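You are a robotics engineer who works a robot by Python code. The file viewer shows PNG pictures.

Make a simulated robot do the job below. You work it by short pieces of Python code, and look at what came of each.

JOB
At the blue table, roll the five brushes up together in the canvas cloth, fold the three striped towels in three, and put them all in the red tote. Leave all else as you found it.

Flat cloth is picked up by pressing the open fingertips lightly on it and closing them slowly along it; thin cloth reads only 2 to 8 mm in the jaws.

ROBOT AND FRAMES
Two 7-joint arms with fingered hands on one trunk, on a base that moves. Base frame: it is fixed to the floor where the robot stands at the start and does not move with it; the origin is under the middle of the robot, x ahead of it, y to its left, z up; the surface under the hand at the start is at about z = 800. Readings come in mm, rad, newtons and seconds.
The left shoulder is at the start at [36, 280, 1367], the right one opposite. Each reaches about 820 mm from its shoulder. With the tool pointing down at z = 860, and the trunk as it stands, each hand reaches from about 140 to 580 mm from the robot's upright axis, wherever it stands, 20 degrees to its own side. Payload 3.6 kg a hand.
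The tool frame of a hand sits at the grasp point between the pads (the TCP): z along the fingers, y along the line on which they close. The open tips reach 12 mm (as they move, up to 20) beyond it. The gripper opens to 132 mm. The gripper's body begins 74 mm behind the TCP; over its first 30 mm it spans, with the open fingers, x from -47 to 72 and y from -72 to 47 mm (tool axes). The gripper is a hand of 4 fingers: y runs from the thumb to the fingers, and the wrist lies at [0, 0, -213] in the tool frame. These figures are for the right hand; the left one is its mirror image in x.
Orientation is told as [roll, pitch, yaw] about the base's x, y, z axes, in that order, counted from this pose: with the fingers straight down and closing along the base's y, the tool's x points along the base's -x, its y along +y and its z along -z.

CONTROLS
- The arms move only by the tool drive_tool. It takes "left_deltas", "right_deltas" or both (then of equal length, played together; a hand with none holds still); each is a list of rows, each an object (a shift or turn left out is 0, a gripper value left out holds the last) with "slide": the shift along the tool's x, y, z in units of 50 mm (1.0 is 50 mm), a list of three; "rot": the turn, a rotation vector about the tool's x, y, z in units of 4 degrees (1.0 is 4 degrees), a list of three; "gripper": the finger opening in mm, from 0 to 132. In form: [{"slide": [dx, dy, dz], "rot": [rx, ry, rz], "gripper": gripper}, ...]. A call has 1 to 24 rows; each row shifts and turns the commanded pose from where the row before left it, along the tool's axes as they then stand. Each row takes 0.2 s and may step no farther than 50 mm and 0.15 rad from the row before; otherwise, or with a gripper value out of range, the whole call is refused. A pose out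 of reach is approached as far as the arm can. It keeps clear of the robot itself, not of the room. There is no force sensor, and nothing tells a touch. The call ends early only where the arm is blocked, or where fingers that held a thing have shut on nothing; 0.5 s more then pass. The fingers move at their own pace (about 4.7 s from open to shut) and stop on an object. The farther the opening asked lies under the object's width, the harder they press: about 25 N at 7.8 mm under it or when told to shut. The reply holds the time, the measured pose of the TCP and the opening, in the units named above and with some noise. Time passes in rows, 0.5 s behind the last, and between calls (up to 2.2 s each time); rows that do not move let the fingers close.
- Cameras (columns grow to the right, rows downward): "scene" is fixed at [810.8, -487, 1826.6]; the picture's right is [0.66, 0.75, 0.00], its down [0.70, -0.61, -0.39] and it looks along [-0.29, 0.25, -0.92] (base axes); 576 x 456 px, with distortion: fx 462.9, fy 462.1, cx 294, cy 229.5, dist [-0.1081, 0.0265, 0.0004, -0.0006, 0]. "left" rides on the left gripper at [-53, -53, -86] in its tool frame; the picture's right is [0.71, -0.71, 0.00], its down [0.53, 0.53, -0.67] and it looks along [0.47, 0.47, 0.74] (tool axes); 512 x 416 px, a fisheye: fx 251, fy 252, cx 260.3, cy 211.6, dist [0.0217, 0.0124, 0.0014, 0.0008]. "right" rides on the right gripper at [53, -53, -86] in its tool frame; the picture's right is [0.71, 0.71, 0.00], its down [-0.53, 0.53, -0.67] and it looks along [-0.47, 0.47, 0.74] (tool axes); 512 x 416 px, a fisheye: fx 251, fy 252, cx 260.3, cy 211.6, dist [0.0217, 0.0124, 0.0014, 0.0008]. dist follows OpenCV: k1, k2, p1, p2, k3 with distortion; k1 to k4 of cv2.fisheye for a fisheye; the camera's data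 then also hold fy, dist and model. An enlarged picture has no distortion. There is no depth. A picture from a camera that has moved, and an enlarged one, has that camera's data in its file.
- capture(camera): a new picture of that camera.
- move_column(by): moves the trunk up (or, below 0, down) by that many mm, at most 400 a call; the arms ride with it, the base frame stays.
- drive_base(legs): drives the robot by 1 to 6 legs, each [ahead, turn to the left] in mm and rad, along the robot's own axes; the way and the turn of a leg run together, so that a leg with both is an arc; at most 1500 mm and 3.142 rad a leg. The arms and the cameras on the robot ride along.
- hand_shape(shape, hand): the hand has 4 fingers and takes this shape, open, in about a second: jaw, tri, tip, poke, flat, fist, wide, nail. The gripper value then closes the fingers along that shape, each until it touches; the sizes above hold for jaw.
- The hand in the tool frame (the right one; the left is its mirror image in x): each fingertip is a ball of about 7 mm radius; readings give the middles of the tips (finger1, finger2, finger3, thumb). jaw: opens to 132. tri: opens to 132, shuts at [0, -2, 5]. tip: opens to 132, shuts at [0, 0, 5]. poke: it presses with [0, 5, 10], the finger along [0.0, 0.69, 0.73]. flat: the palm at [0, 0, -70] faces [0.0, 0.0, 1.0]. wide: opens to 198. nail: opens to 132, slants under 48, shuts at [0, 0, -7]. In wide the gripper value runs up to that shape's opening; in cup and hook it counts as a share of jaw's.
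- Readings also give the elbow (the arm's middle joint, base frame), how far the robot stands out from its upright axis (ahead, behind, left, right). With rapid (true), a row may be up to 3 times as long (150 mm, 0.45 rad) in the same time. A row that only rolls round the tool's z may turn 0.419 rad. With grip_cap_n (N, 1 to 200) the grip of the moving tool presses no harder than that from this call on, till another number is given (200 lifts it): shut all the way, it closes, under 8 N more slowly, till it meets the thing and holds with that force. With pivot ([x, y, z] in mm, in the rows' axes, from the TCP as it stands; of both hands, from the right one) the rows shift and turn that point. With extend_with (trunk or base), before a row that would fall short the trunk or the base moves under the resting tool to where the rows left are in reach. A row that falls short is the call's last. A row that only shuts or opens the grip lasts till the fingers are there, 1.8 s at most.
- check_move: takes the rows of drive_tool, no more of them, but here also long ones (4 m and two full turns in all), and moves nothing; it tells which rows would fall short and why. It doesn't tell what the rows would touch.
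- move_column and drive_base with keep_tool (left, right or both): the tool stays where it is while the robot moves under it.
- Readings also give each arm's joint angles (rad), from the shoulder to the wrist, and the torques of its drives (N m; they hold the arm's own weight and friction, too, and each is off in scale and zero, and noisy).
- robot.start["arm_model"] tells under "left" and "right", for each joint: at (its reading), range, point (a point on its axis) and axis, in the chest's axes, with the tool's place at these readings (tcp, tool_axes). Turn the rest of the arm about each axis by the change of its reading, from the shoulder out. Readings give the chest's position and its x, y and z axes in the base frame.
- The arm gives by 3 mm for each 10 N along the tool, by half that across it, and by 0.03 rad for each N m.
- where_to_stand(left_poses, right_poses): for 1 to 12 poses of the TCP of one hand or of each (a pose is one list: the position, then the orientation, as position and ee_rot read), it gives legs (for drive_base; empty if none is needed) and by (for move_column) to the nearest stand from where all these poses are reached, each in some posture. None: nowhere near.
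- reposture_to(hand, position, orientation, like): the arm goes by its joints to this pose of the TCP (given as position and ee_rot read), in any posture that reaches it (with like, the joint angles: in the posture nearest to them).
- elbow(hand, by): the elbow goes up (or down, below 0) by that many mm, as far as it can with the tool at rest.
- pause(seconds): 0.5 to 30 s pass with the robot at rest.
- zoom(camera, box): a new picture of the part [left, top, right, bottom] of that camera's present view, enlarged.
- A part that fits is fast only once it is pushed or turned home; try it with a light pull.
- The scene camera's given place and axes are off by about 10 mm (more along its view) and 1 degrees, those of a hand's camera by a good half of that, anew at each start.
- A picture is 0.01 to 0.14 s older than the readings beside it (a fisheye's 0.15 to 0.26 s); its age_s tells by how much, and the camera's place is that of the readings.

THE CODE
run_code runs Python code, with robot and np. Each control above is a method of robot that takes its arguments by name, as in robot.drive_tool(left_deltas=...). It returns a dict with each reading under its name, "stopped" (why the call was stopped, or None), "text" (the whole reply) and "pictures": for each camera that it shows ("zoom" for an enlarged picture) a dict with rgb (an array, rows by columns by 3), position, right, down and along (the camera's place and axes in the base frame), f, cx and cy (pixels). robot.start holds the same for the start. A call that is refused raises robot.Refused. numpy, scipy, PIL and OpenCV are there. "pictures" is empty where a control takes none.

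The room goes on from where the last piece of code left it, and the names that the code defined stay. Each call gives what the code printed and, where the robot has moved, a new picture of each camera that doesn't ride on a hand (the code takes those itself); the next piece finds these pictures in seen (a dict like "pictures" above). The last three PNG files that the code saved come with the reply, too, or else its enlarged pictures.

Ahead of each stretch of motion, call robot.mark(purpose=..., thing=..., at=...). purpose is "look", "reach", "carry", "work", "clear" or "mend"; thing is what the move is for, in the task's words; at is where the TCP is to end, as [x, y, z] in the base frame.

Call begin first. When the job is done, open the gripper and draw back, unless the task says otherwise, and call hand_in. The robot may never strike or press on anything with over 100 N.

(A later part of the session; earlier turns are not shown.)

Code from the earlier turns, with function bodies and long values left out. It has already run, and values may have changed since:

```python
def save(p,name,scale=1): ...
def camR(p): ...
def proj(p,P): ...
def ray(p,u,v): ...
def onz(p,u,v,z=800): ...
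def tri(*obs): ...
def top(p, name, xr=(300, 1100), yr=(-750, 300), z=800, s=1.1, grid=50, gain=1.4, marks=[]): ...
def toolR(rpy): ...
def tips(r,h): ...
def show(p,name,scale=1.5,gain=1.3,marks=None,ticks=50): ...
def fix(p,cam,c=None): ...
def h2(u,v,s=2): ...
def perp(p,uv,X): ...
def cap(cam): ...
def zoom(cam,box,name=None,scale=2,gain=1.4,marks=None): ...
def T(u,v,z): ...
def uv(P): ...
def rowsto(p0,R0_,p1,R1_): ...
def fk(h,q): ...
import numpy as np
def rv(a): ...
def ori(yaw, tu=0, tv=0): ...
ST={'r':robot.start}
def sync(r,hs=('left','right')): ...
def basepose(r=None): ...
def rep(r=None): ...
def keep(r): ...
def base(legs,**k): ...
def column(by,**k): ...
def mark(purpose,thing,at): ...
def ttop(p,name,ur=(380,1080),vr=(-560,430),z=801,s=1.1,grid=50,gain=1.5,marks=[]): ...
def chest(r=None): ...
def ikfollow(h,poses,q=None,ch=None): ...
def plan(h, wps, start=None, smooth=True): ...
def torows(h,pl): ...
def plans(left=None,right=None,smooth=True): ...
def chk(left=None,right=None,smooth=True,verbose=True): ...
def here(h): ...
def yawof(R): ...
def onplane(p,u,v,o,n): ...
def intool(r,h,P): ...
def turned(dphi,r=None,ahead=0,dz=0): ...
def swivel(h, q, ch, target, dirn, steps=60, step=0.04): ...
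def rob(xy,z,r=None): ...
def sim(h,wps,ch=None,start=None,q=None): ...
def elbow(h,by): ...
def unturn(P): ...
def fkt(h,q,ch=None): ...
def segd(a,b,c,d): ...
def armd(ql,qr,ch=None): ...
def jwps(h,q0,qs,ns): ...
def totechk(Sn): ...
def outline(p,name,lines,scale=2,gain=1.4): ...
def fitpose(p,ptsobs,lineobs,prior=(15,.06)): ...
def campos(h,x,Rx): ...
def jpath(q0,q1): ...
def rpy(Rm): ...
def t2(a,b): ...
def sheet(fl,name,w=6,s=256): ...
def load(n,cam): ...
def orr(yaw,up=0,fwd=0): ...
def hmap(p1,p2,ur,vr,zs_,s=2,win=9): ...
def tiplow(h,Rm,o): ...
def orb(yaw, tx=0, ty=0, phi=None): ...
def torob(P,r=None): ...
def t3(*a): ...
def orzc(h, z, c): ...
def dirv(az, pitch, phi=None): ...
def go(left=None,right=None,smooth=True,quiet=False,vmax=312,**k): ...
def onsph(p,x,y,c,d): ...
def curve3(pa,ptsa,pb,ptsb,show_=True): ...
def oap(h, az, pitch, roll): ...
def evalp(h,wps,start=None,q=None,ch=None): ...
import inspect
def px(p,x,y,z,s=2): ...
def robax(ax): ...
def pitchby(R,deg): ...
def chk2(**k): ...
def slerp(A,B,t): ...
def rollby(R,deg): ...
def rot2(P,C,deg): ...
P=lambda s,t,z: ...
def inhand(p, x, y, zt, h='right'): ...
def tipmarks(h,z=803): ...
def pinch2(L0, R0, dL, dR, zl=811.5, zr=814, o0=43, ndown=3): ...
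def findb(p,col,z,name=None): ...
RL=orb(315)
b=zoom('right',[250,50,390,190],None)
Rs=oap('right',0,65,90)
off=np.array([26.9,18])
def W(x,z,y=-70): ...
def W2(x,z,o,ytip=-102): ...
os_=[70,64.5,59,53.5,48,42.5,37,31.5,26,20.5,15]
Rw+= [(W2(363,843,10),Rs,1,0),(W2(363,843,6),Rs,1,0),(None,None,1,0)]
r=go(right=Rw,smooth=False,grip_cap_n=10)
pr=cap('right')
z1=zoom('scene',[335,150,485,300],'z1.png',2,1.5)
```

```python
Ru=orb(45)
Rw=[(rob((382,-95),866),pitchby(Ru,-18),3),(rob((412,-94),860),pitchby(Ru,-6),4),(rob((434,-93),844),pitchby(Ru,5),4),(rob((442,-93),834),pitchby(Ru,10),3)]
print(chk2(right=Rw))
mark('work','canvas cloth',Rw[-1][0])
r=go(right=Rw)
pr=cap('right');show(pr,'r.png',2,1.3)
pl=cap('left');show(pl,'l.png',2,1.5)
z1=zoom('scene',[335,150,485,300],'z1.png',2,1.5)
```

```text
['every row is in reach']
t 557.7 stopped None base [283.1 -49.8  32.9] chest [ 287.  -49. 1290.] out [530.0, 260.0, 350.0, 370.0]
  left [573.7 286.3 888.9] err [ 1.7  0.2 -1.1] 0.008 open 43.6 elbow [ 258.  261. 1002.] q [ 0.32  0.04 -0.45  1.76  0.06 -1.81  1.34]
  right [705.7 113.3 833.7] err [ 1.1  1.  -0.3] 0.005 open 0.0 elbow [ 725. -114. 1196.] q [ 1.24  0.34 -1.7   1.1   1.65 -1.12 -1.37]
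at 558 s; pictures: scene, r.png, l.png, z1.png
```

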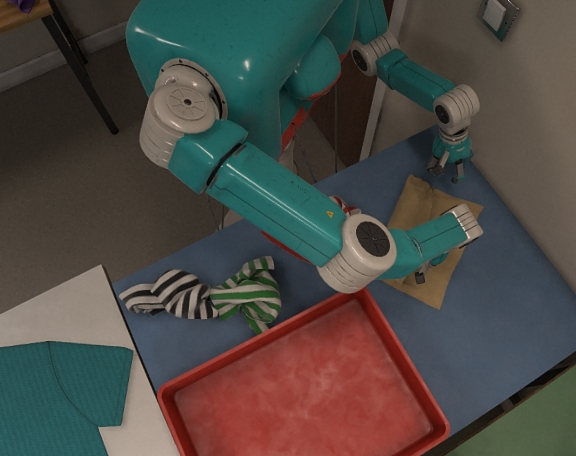

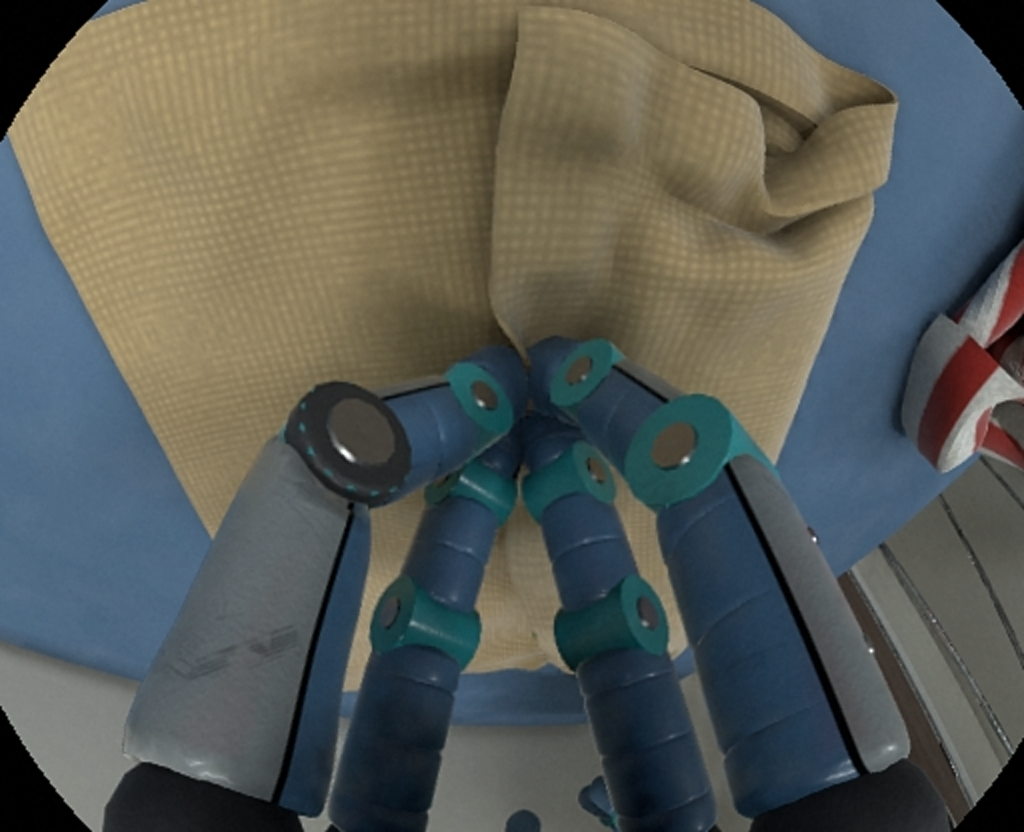

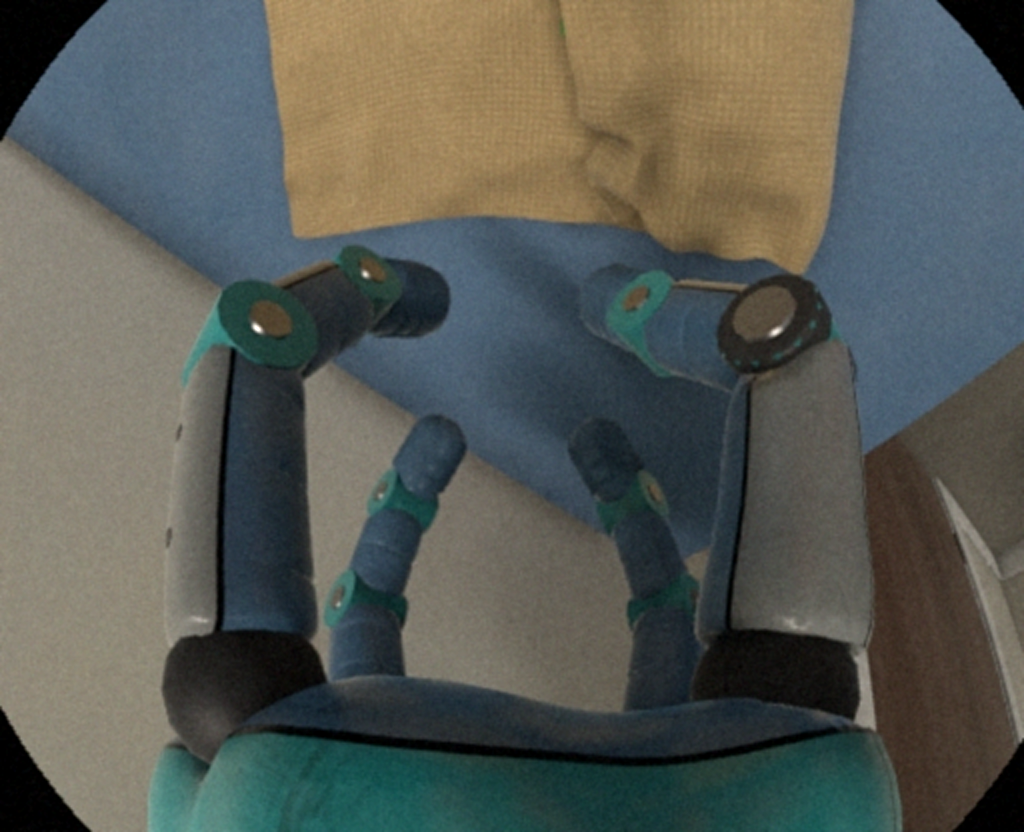

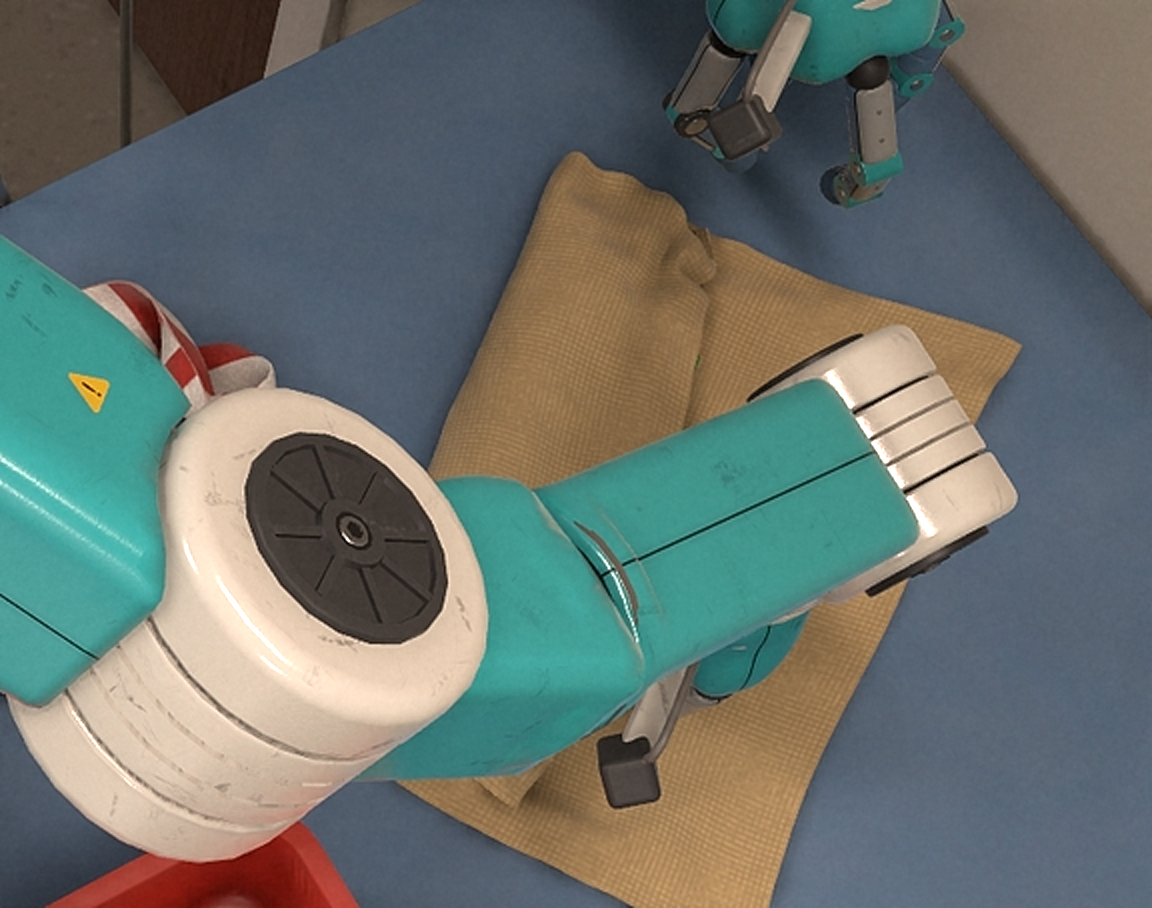

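```python
Rw=[(rob((425,-93),865),pitchby(Ru,0),4),(rob((370,-88),898),pitchby(Ru,-15),5),(rob((305,-80),886),pitchby(Ru,-30),5),(rob((262,-75),856),pitchby(Ru,-40),5)]
Lw=[(None,None,10),(rob((430,60),890),pitchby(RL,-8),9,36)]
for h,w in (('left',Lw),('right',Rw)):
    Q,E,err=evalp(h,w);print(h,np.round(err,1),np.round(E[:,1].max()),np.round(Q[-1],2),Q[:,5].min())
c=chk2(left=Lw,right=Rw);print(c)
if c==['every row is in reach']:
    mark('mend','canvas cloth',Rw[-1][0])
    r=go(left=Lw,right=Rw)
    pr=cap('right');show(pr,'r.png',2,1.3)
    pl=cap('left');show(pl,'l.png',2,1.5)
    z1=zoom('scene',[335,150,485,300],'z1.png',2,1.5)
```

```text
left 0.0 260.0 [ 0.45 -0.1  -0.47  1.54  0.06 -1.84  1.41] -1.838479732325379
right 0.0 -88.0 [ 1.16  0.14 -2.13  2.06  0.32 -1.74  0.17] -1.7391271068899083
['every row is in reach']
t 562.4 stopped None base [283.1 -49.8  32.9] chest [ 287.  -49. 1289.] out [470.0, 260.0, 350.0, 350.0]
  left [612.8 234.3 889.9] err [ 1.3  0.  -0.1] 0.006 open 36.7 elbow [ 310.  238. 1022.] q [ 0.46 -0.09 -0.48  1.54  0.07 -1.84  1.42]
  right [545.2  29.7 856.2] err [1.5 0.1 0.2] 0.006 open 0.0 elbow [ 685.  -88. 1154.] q [ 1.17  0.15 -2.13  2.07  0.32 -1.73  0.17]
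at 563 s; pictures: scene, r.png, l.png, z1.png
```

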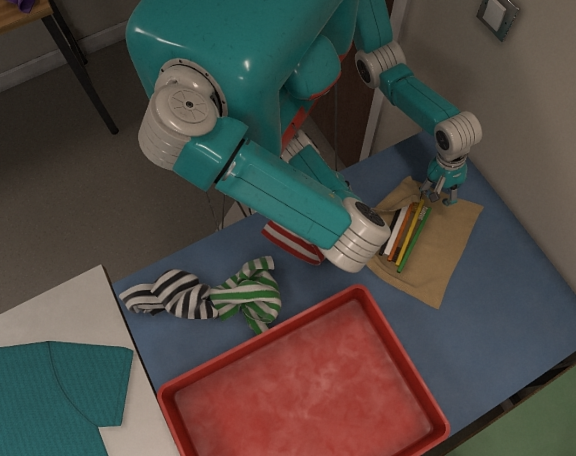

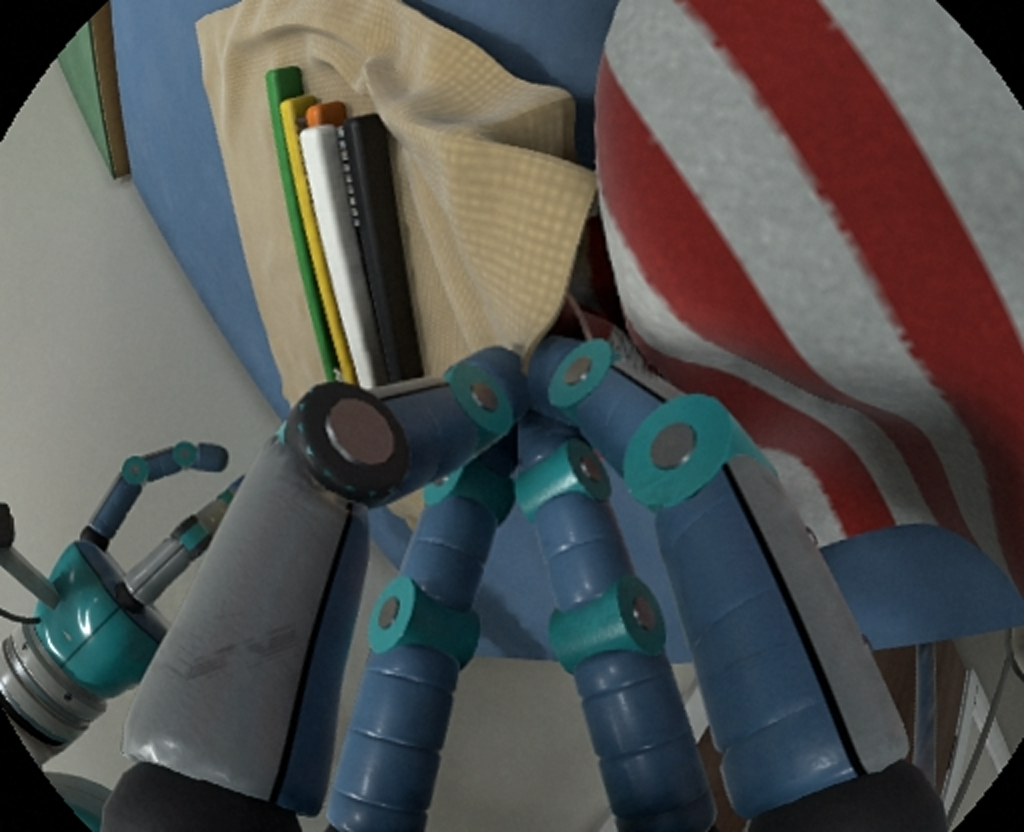

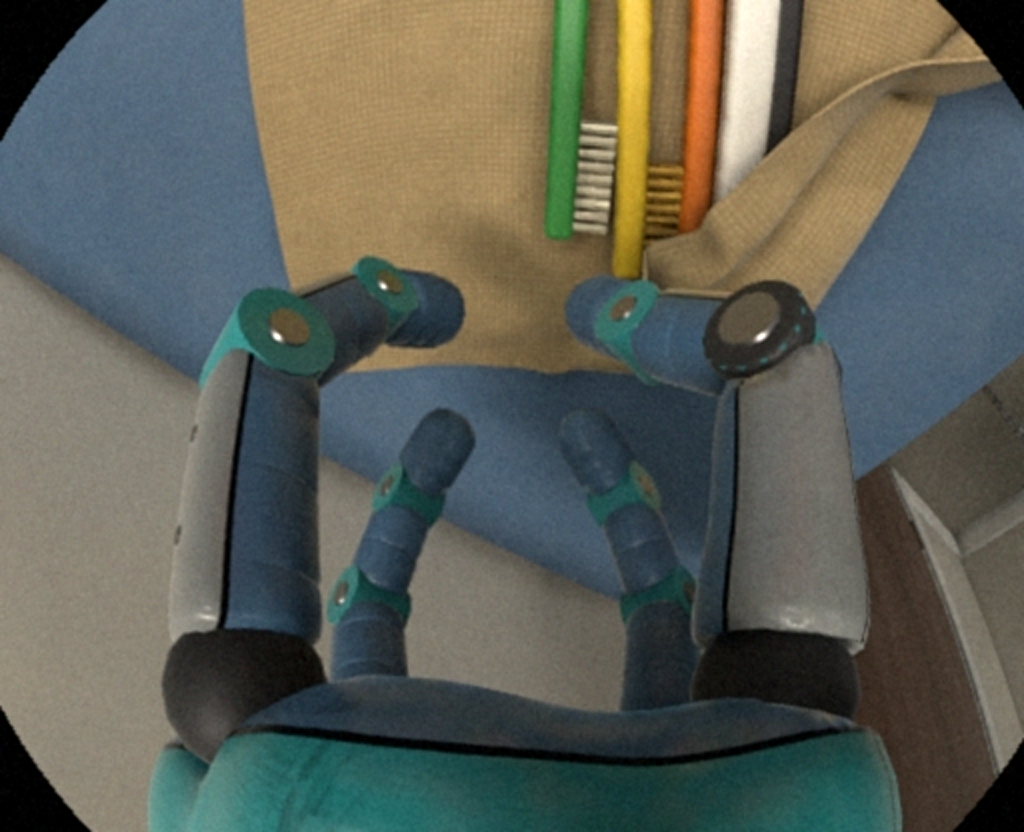

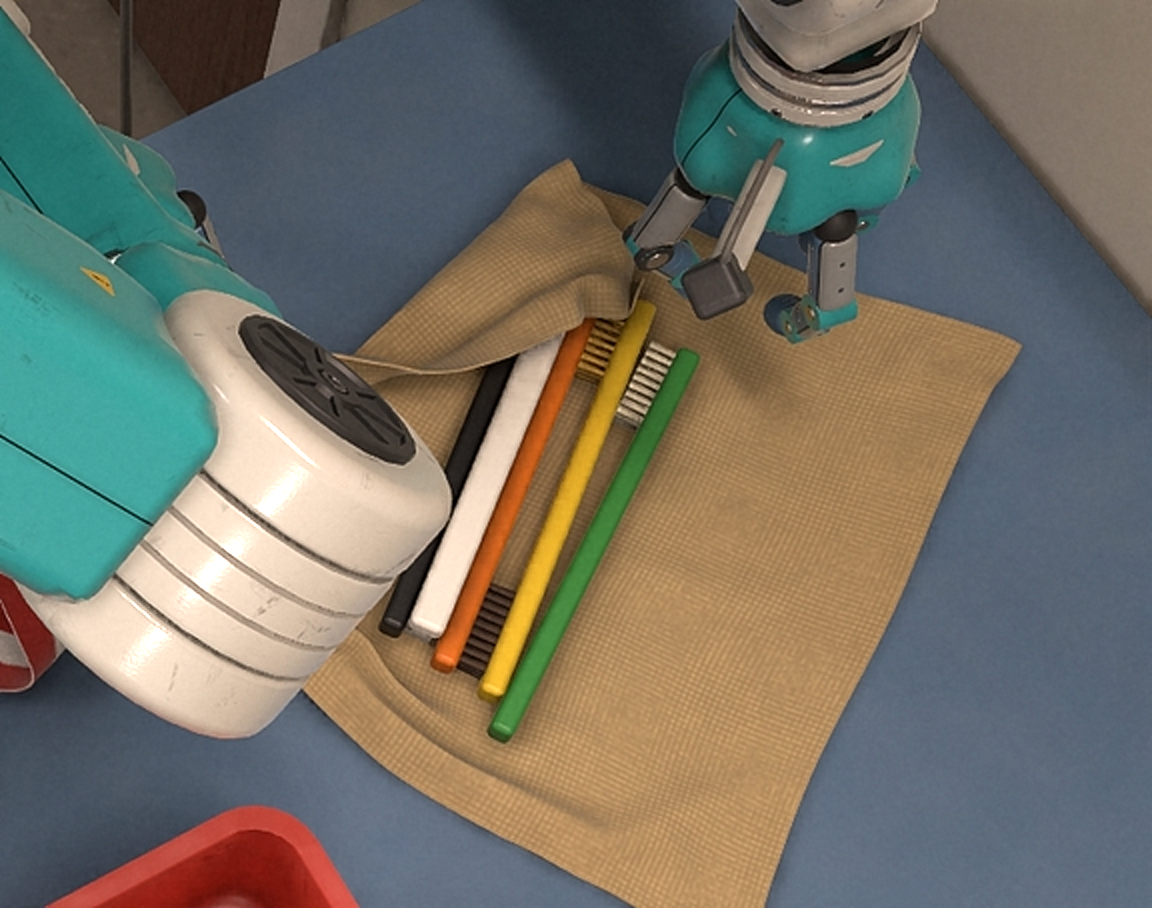

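```python
zl=zoom('left',[290,10,500,200],'z2.png',2,1.6)
zs=zoom('scene',[385,165,445,225],'z3.png',2,1.6)
for nm,(a,b,z) in dict(black=((498,365),(393,625),817),white=((545,340),(425,627),826),orange=((580,325),(445,660),817),yellow=((645,305),(492,688),817),green=((688,354),(501,732),817)).items():
    print(nm,np.round(torob(px(z1,*a,z)),1),np.round(torob(px(z1,*b,z)),1))
print('Lcam green',np.round(torob(px(pl,558,237,817)),1),np.round(torob(px(pl,571,3,817)),1),'yellow',np.round(torob(px(pl,627,275,817)),1),np.round(torob(px(pl,634,3,817)),1),'white',np.round(torob(px(pl,757,3,826)),1),np.round(torob(px(pl,742,150,826)),1))
```

```text
black [362.4   4.4 817. ] [ 371.  -120.3  817. ]
white [374.9  19.2 826. ] [ 382.4 -118.8  826. ]
orange [385.1  37.4 817. ] [ 395. -124.  817.]
yellow [405.3  58.8 817. ] [ 416. -126.  817.]
green [429.5  46.2 817. ] [ 426.3 -141.   817. ]
Lcam green [428.   49.3 817. ] [426.4 -23.6 817. ] yellow [404.3  60.8 817. ] [409.2 -24.7 817. ] white [377.6 -28.4 826. ] [376.1  13.1 826. ]
at 563 s; pictures: z2.png, z3.png
```

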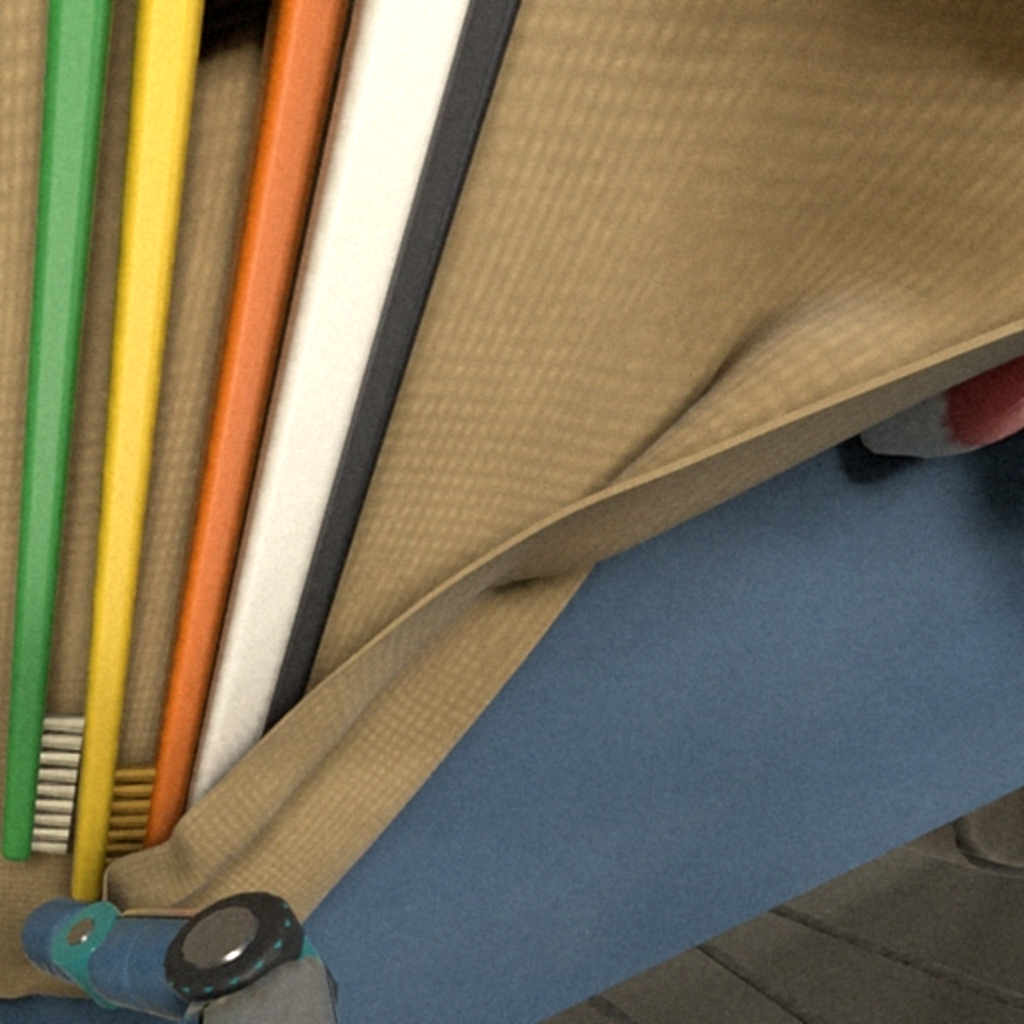

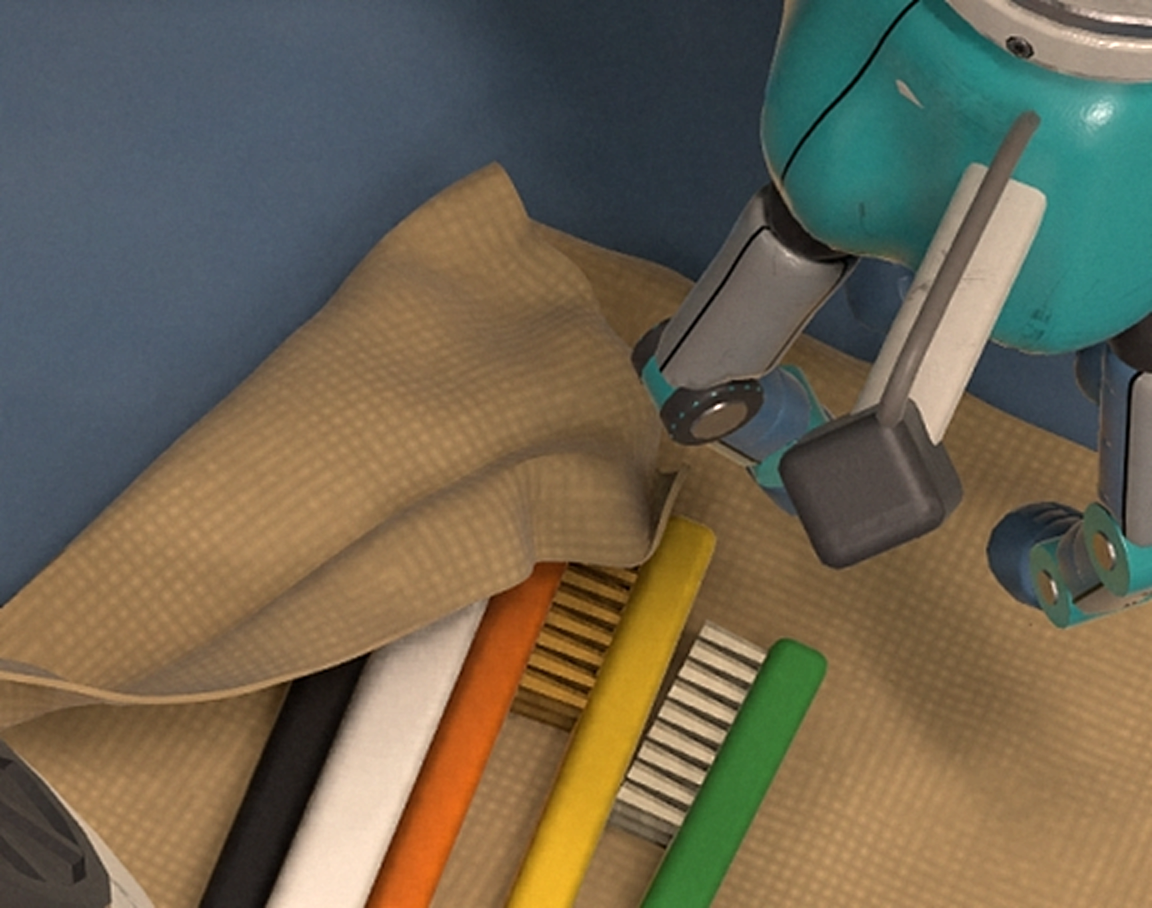

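```python
t3((zs,652,557),(zl,108,868))
t3((zs,683,468),(zl,106,903))
t3((zs,533,568),(zl,172,840))
t3((zs,200,697),(zl,400,622))
for z in (815,825,835): print(np.round(torob(px(zs,683,468,z))))
```

```text
uv [594. 207. 828.] rob [401.  46. 828.] [1.1, 1.1]
uv [592. 210. 846.] rob [400.  51. 846.] [1.4, 1.4]
uv [585. 191. 823.] rob [384.  38. 823.] [1.7, 1.7]
uv [578. 132. 819.] rob [346.  -8. 819.] [0.6, 0.6]
[400.  70. 815.]
[400.  64. 825.]
[400.  58. 835.]
at 563 s; pictures: none, as the robot has not moved
```

```python
Lw=[(rob((400,57),856),RL,5,24)]
Q,E,err=evalp('left',Lw+[(rob((400,57),833),RL,3),(rob((370,70),865),pitchby(RL,-12),4),(rob((320,85),850),pitchby(RL,-25),4)]);print(np.round(err,1),np.round(E[:,1].max()),np.round(Q[:,5],2))
mark('mend','canvas cloth',rob((400,57),833))
r=go(left=Lw)
pl_old=pl
pl=cap('left');show(pl,'l.png',2,1.5,marks=tipmarks('left',829))
zl2=zoom('left',[200,80,330,210],'z2.png',2,1.6)
```

```text
0.0 235.0 [-1.85 -1.85 -1.86 -1.86 -1.85 -1.82 -1.79 -1.78 -1.77 -1.79 -1.8  -1.79 -1.76 -1.72 -1.66 -1.59]
t 564.4 stopped None base [283.1 -49.8  32.9] chest [ 287.  -49. 1290.] out [450.0, 260.0, 350.0, 350.0]
  left [589.  215.1 855.5] err [ 1.1 -0.3 -0.5] 0.006 open 23.0 elbow [ 305.  239. 1020.] q [ 0.44 -0.08 -0.51  1.46  0.17 -1.85  1.46]
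  right [545.3  29.6 856.1] err [ 1.5 -0.   0.1] 0.009 open 0.0 elbow [ 685.  -88. 1154.] q [ 1.17  0.15 -2.13  2.07  0.32 -1.73  0.17]
at 564 s; pictures: scene, l.png, z2.png
```

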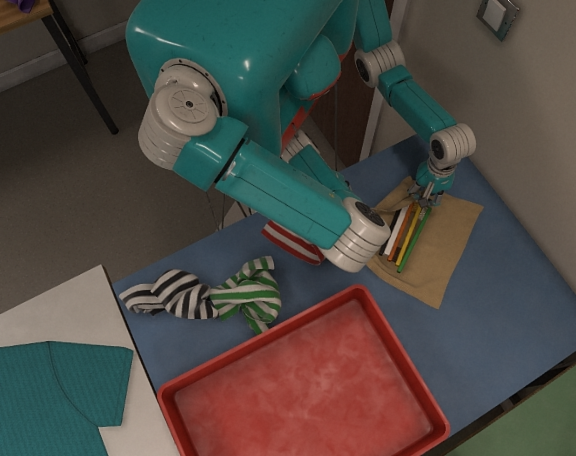

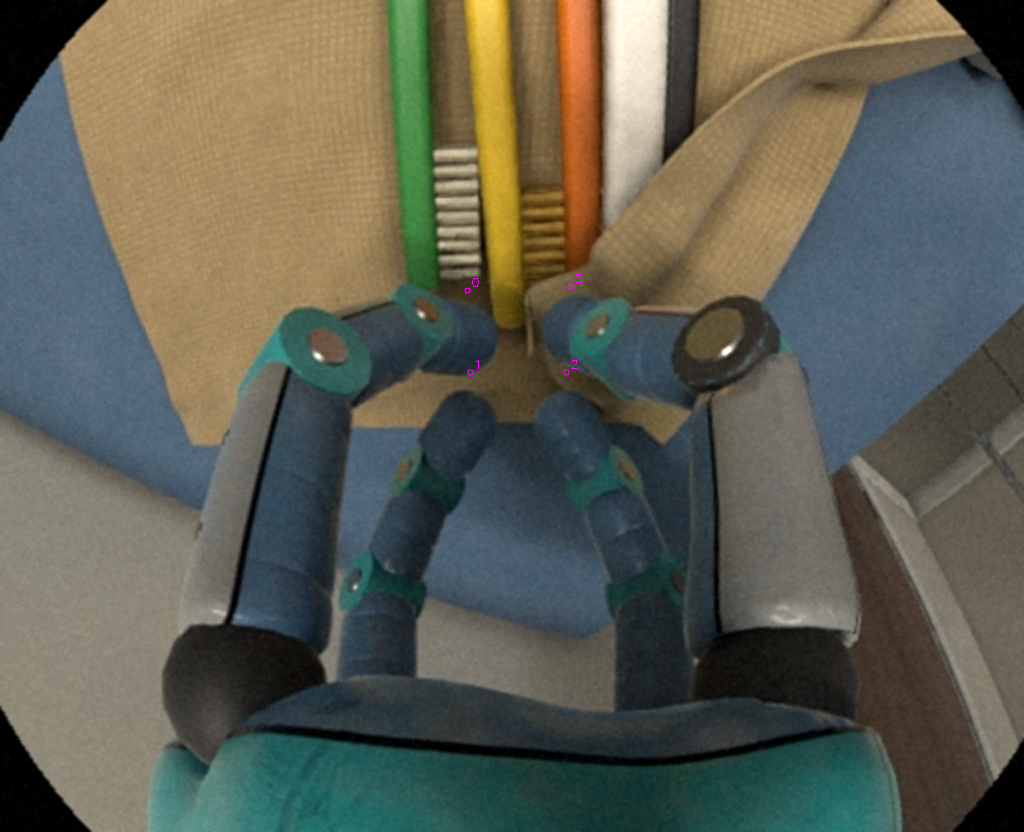

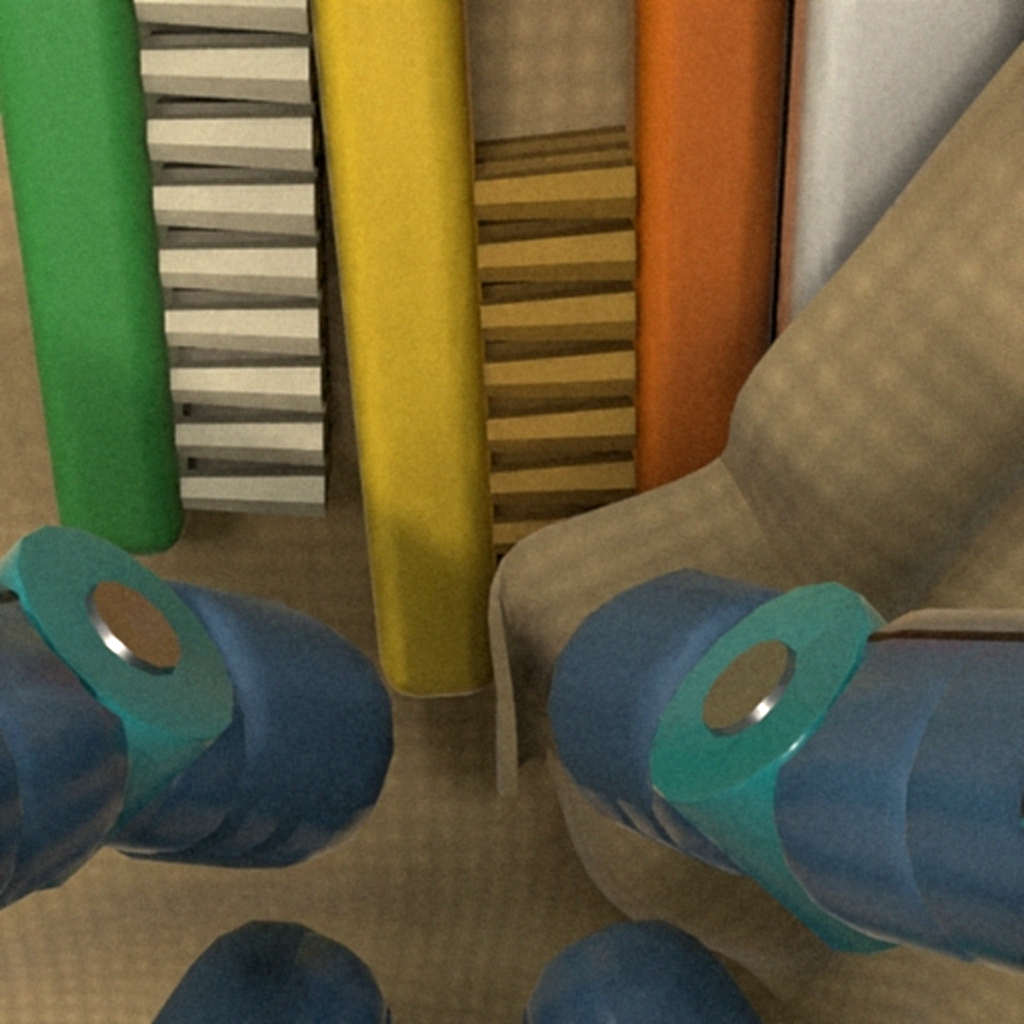

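```python
Pk=torob(t3((zs,683,468),(zl2,507,793)));t3((zs,652,557),(zl2,505,560))
zt=float(np.clip(Pk[2]-7,825,829))+4
yk=float(np.clip(Pk[1]-3,54,62))
r=go(left=[(rob((399,yk),zt),RL,3),(None,None,1,0)],grip_cap_n=10)
pl=cap('left');show(pl,'l0.png',2,1.5)
Lw=[(rob((390,64),852),pitchby(RL,-5),3),(rob((345,82),878),pitchby(RL,-18),5),(rob((292,88),850),pitchby(RL,-32),5)]
mark('mend','canvas cloth',Lw[-1][0])
r=go(left=Lw)
pl=cap('left');show(pl,'l.png',2,1.5)
z1=zoom('scene',[335,150,485,300],'z1.png',2,1.5)
```

```text
uv [594. 203. 859.] rob [398.  44. 859.] [0.7, 0.7]
uv [603. 191. 859.] rob [399.  28. 859.] [1.5, 1.5]
t 566.7 stopped None base [283.1 -49.8  32.9] chest [ 287.  -49. 1290.] out [450.0, 260.0, 350.0, 350.0]
  left [590.5 211.7 833. ] err [ 1.8 -0.6  0. ] 0.006 open 0.0 elbow [ 304.  235. 1018.] q [ 0.44 -0.09 -0.52  1.39  0.16 -1.78  1.46]
  right [545.4  29.5 856.1] err [ 1.6 -0.1  0.1] 0.009 open 0.0 elbow [ 685.  -88. 1154.] q [ 1.17  0.15 -2.13  2.07  0.32 -1.73  0.17]
t 570.0 stopped None base [283.1 -49.8  32.9] chest [ 287.  -50. 1289.] out [390.0, 260.0, 390.0, 350.0]
  left [481.9 181.4 849.9] err [ 1.5 -1.4 -0.1] 0.008 open 0.0 elbow [125. 230. 980.] q [-0.06  0.2  -0.96  2.06 -0.38 -1.52  1.71]
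  right [545.4  29.4 856.1] err [ 1.6 -0.2  0.1] 0.008 open 0.0 elbow [ 685.  -88. 1154.] q [ 1.17  0.15 -2.13  2.07  0.32 -1.73  0.17]
at 570 s; pictures: scene, l0.png, l.png, z1.png
```

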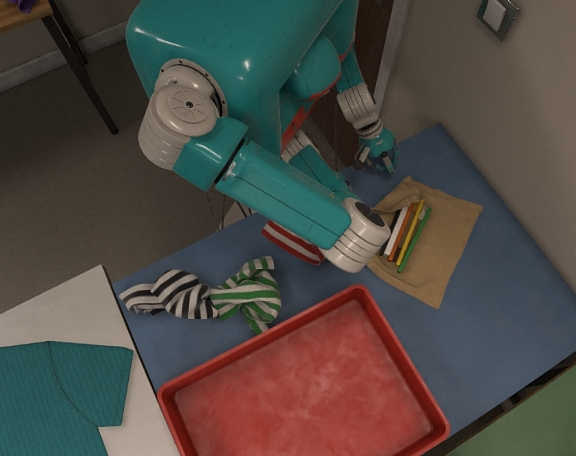

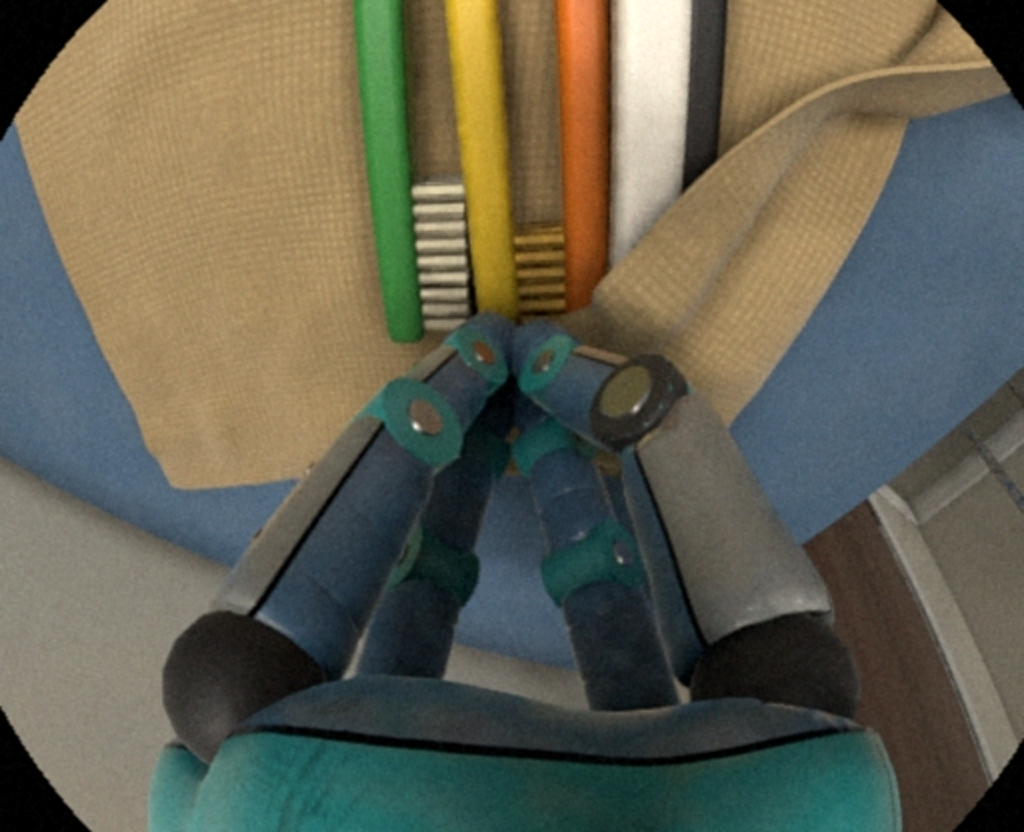

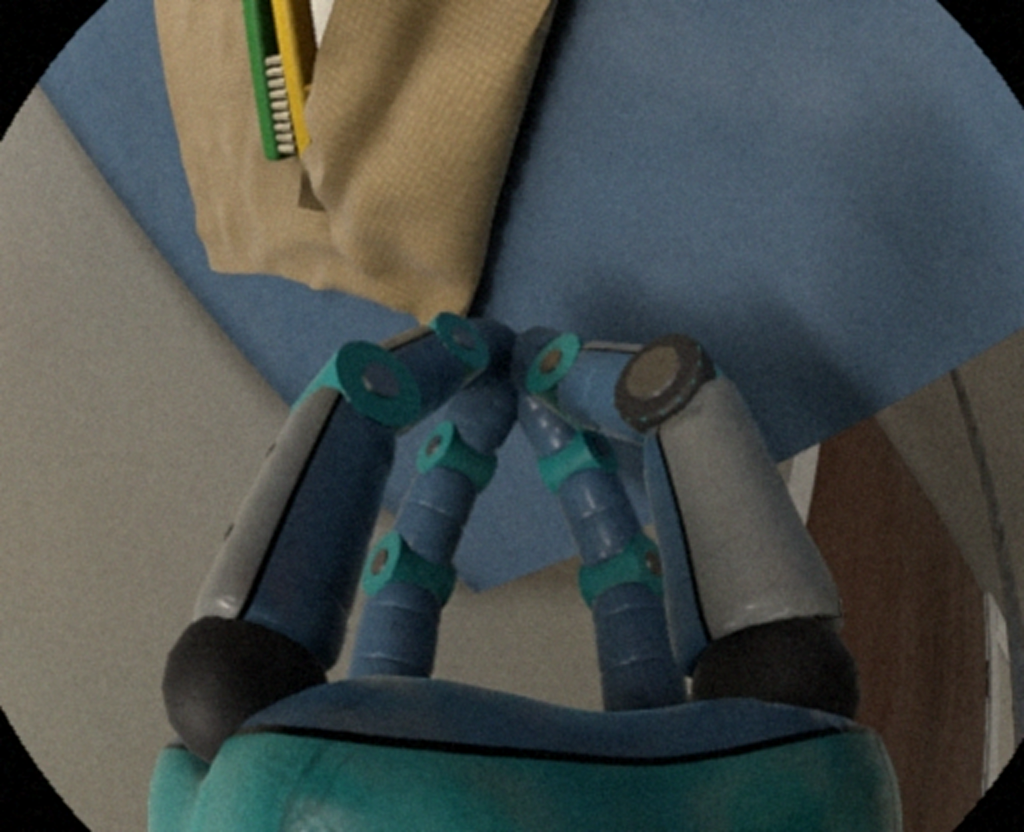

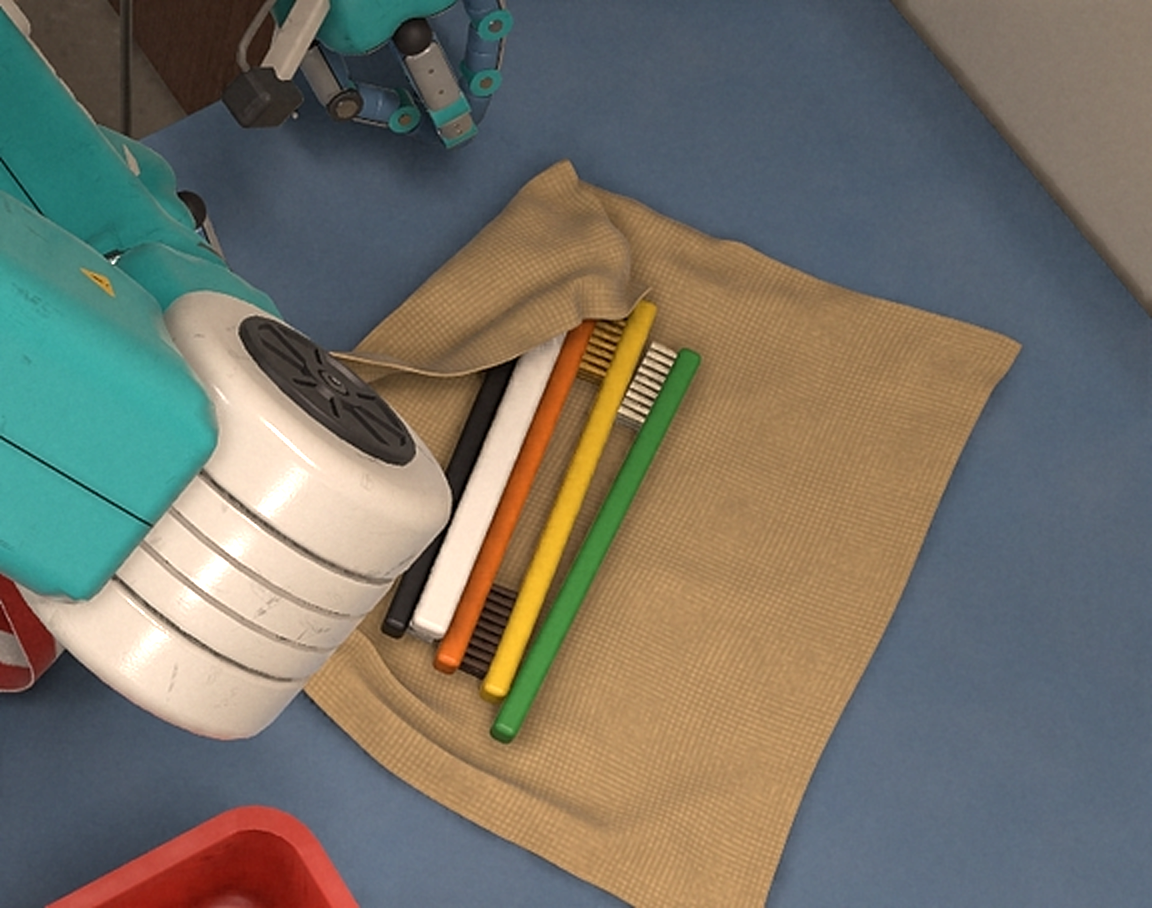

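```python
zl=zoom('left',[110,40,210,140],'z2.png',2,1.7)
zs=zoom('scene',[395,170,440,205],'z3.png',2,1.6)
t3((z1,650,288),(pl,299,206))
t3((z1,450,376),(pl,335,5))
```

```text
uv [586. 225. 819.] rob [404.  66. 819.] [0.1, 0.1]
uv [581. 137. 827.] rob [352.  -5. 827.] [10.0, 10.0]
at 570 s; pictures: z2.png, z3.png
```

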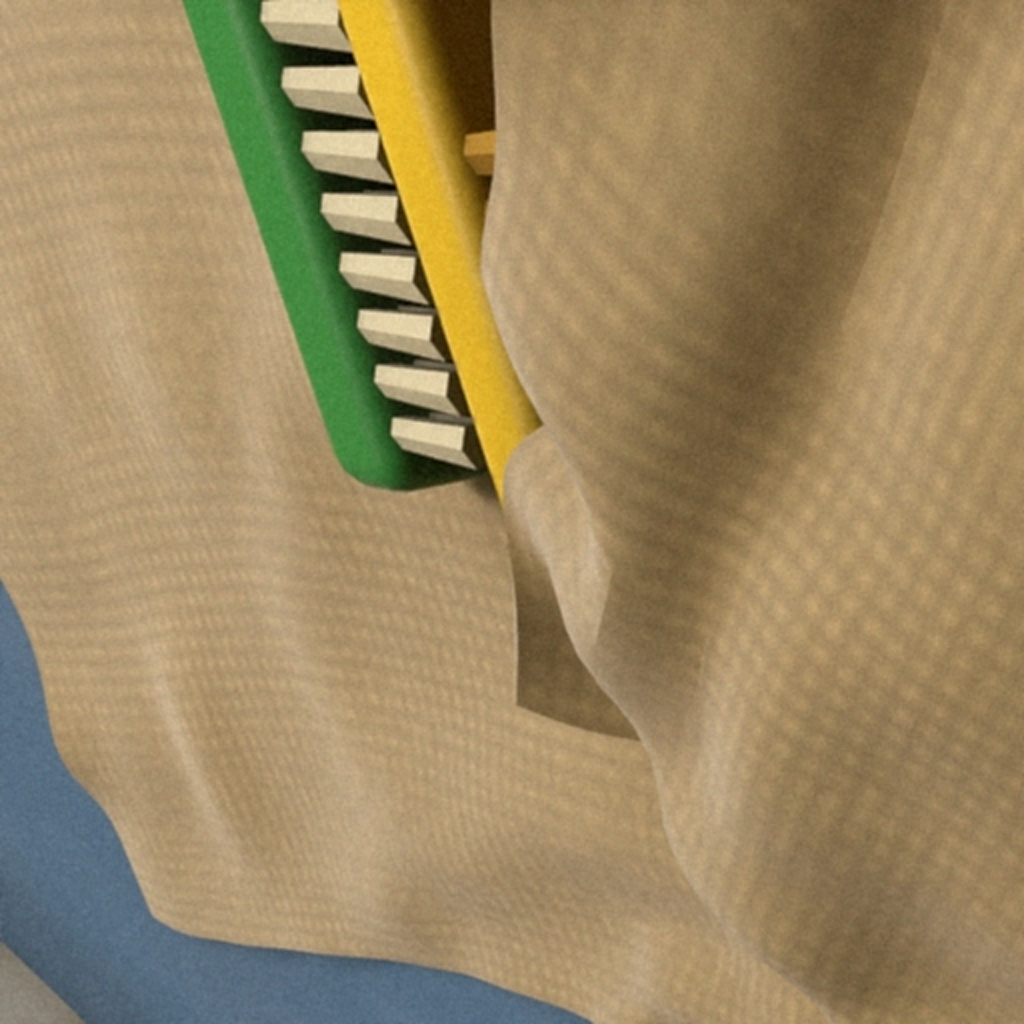

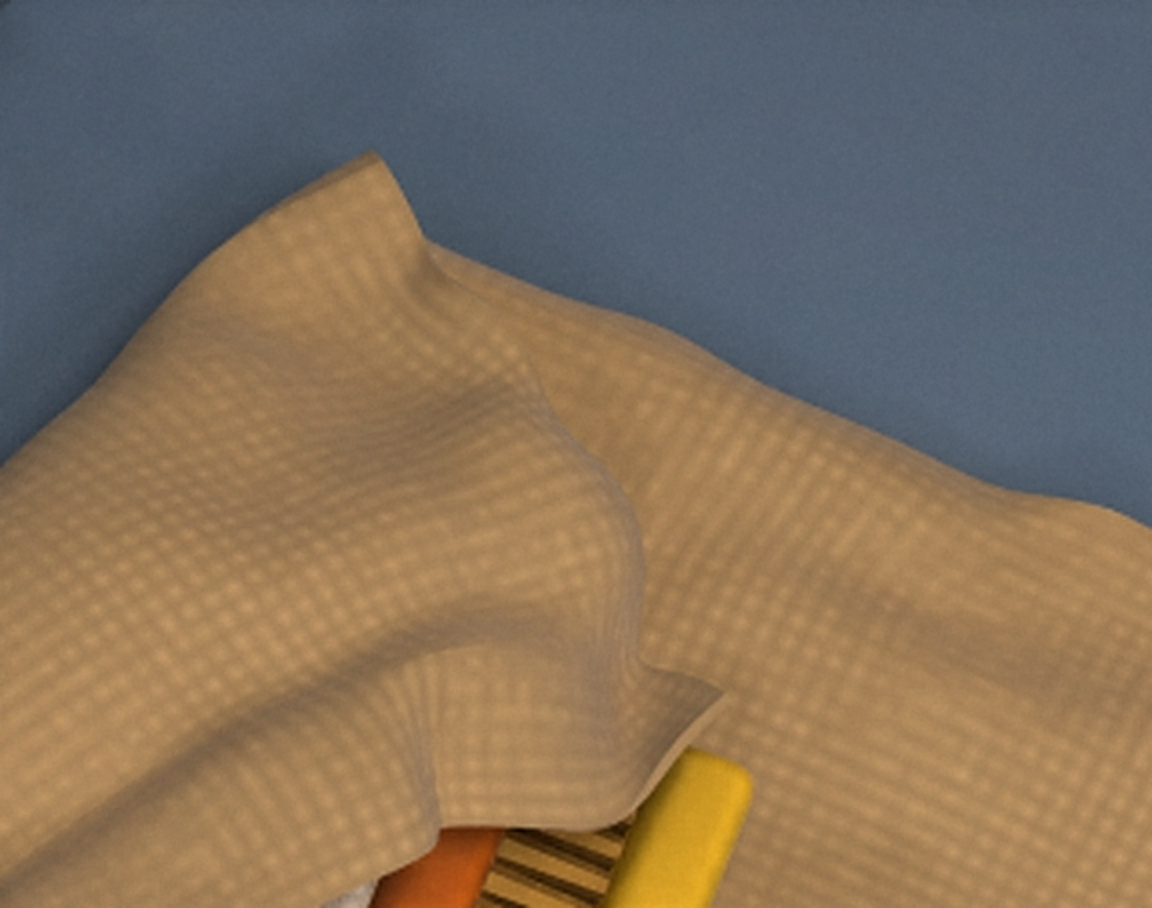

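```python
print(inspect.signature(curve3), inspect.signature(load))
def epi(p1,pts1,p2,pts2,zs_=np.arange(800,900,.5)):
    out=[]
    P2=np.array(pts2,float);dense=np.vstack([np.linspace(P2[i],P2[i+1],30) for i in range(len(P2)-1)])
    for x,y in pts1:
        Ps=np.array([px(p1,x,y,z) for z in zs_]);q=(proj(p2,Ps)+.5)*2-.5
        d=np.linalg.norm(q[:,None]-dense[None],axis=2).min(1);k=d.argmin()
        out.append(Ps[k]);print(np.round(torob(Ps[k])),round(d[k],1))
    return out
E1=epi(z1,[(560,333),(520,355),(480,371),(440,376),(400,368),(365,361),(338,354)],pl_old,[(700,232),(715,205),(765,152),(810,115),(860,80),(900,65),(940,60),(990,59)])
```

```text
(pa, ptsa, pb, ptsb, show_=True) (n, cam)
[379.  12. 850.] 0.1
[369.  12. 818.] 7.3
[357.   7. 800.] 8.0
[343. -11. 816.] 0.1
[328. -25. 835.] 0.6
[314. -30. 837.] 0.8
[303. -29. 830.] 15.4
at 570 s; pictures: none, as the robot has not moved
```

```python
import inspect
pl=cap('left'); pr=cap('right'); ps=cap('scene')
show(pl,'l.png',2,1.0); show(pr,'r.png',2,1.0); show(ps,'s.png',2,1.0)
print(here('left'), here('right'))
```

```text
[480.413 182.763 850.   ] [543.794  29.623 856.   ]
at 570 s; pictures: l.png, r.png, s.png
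```

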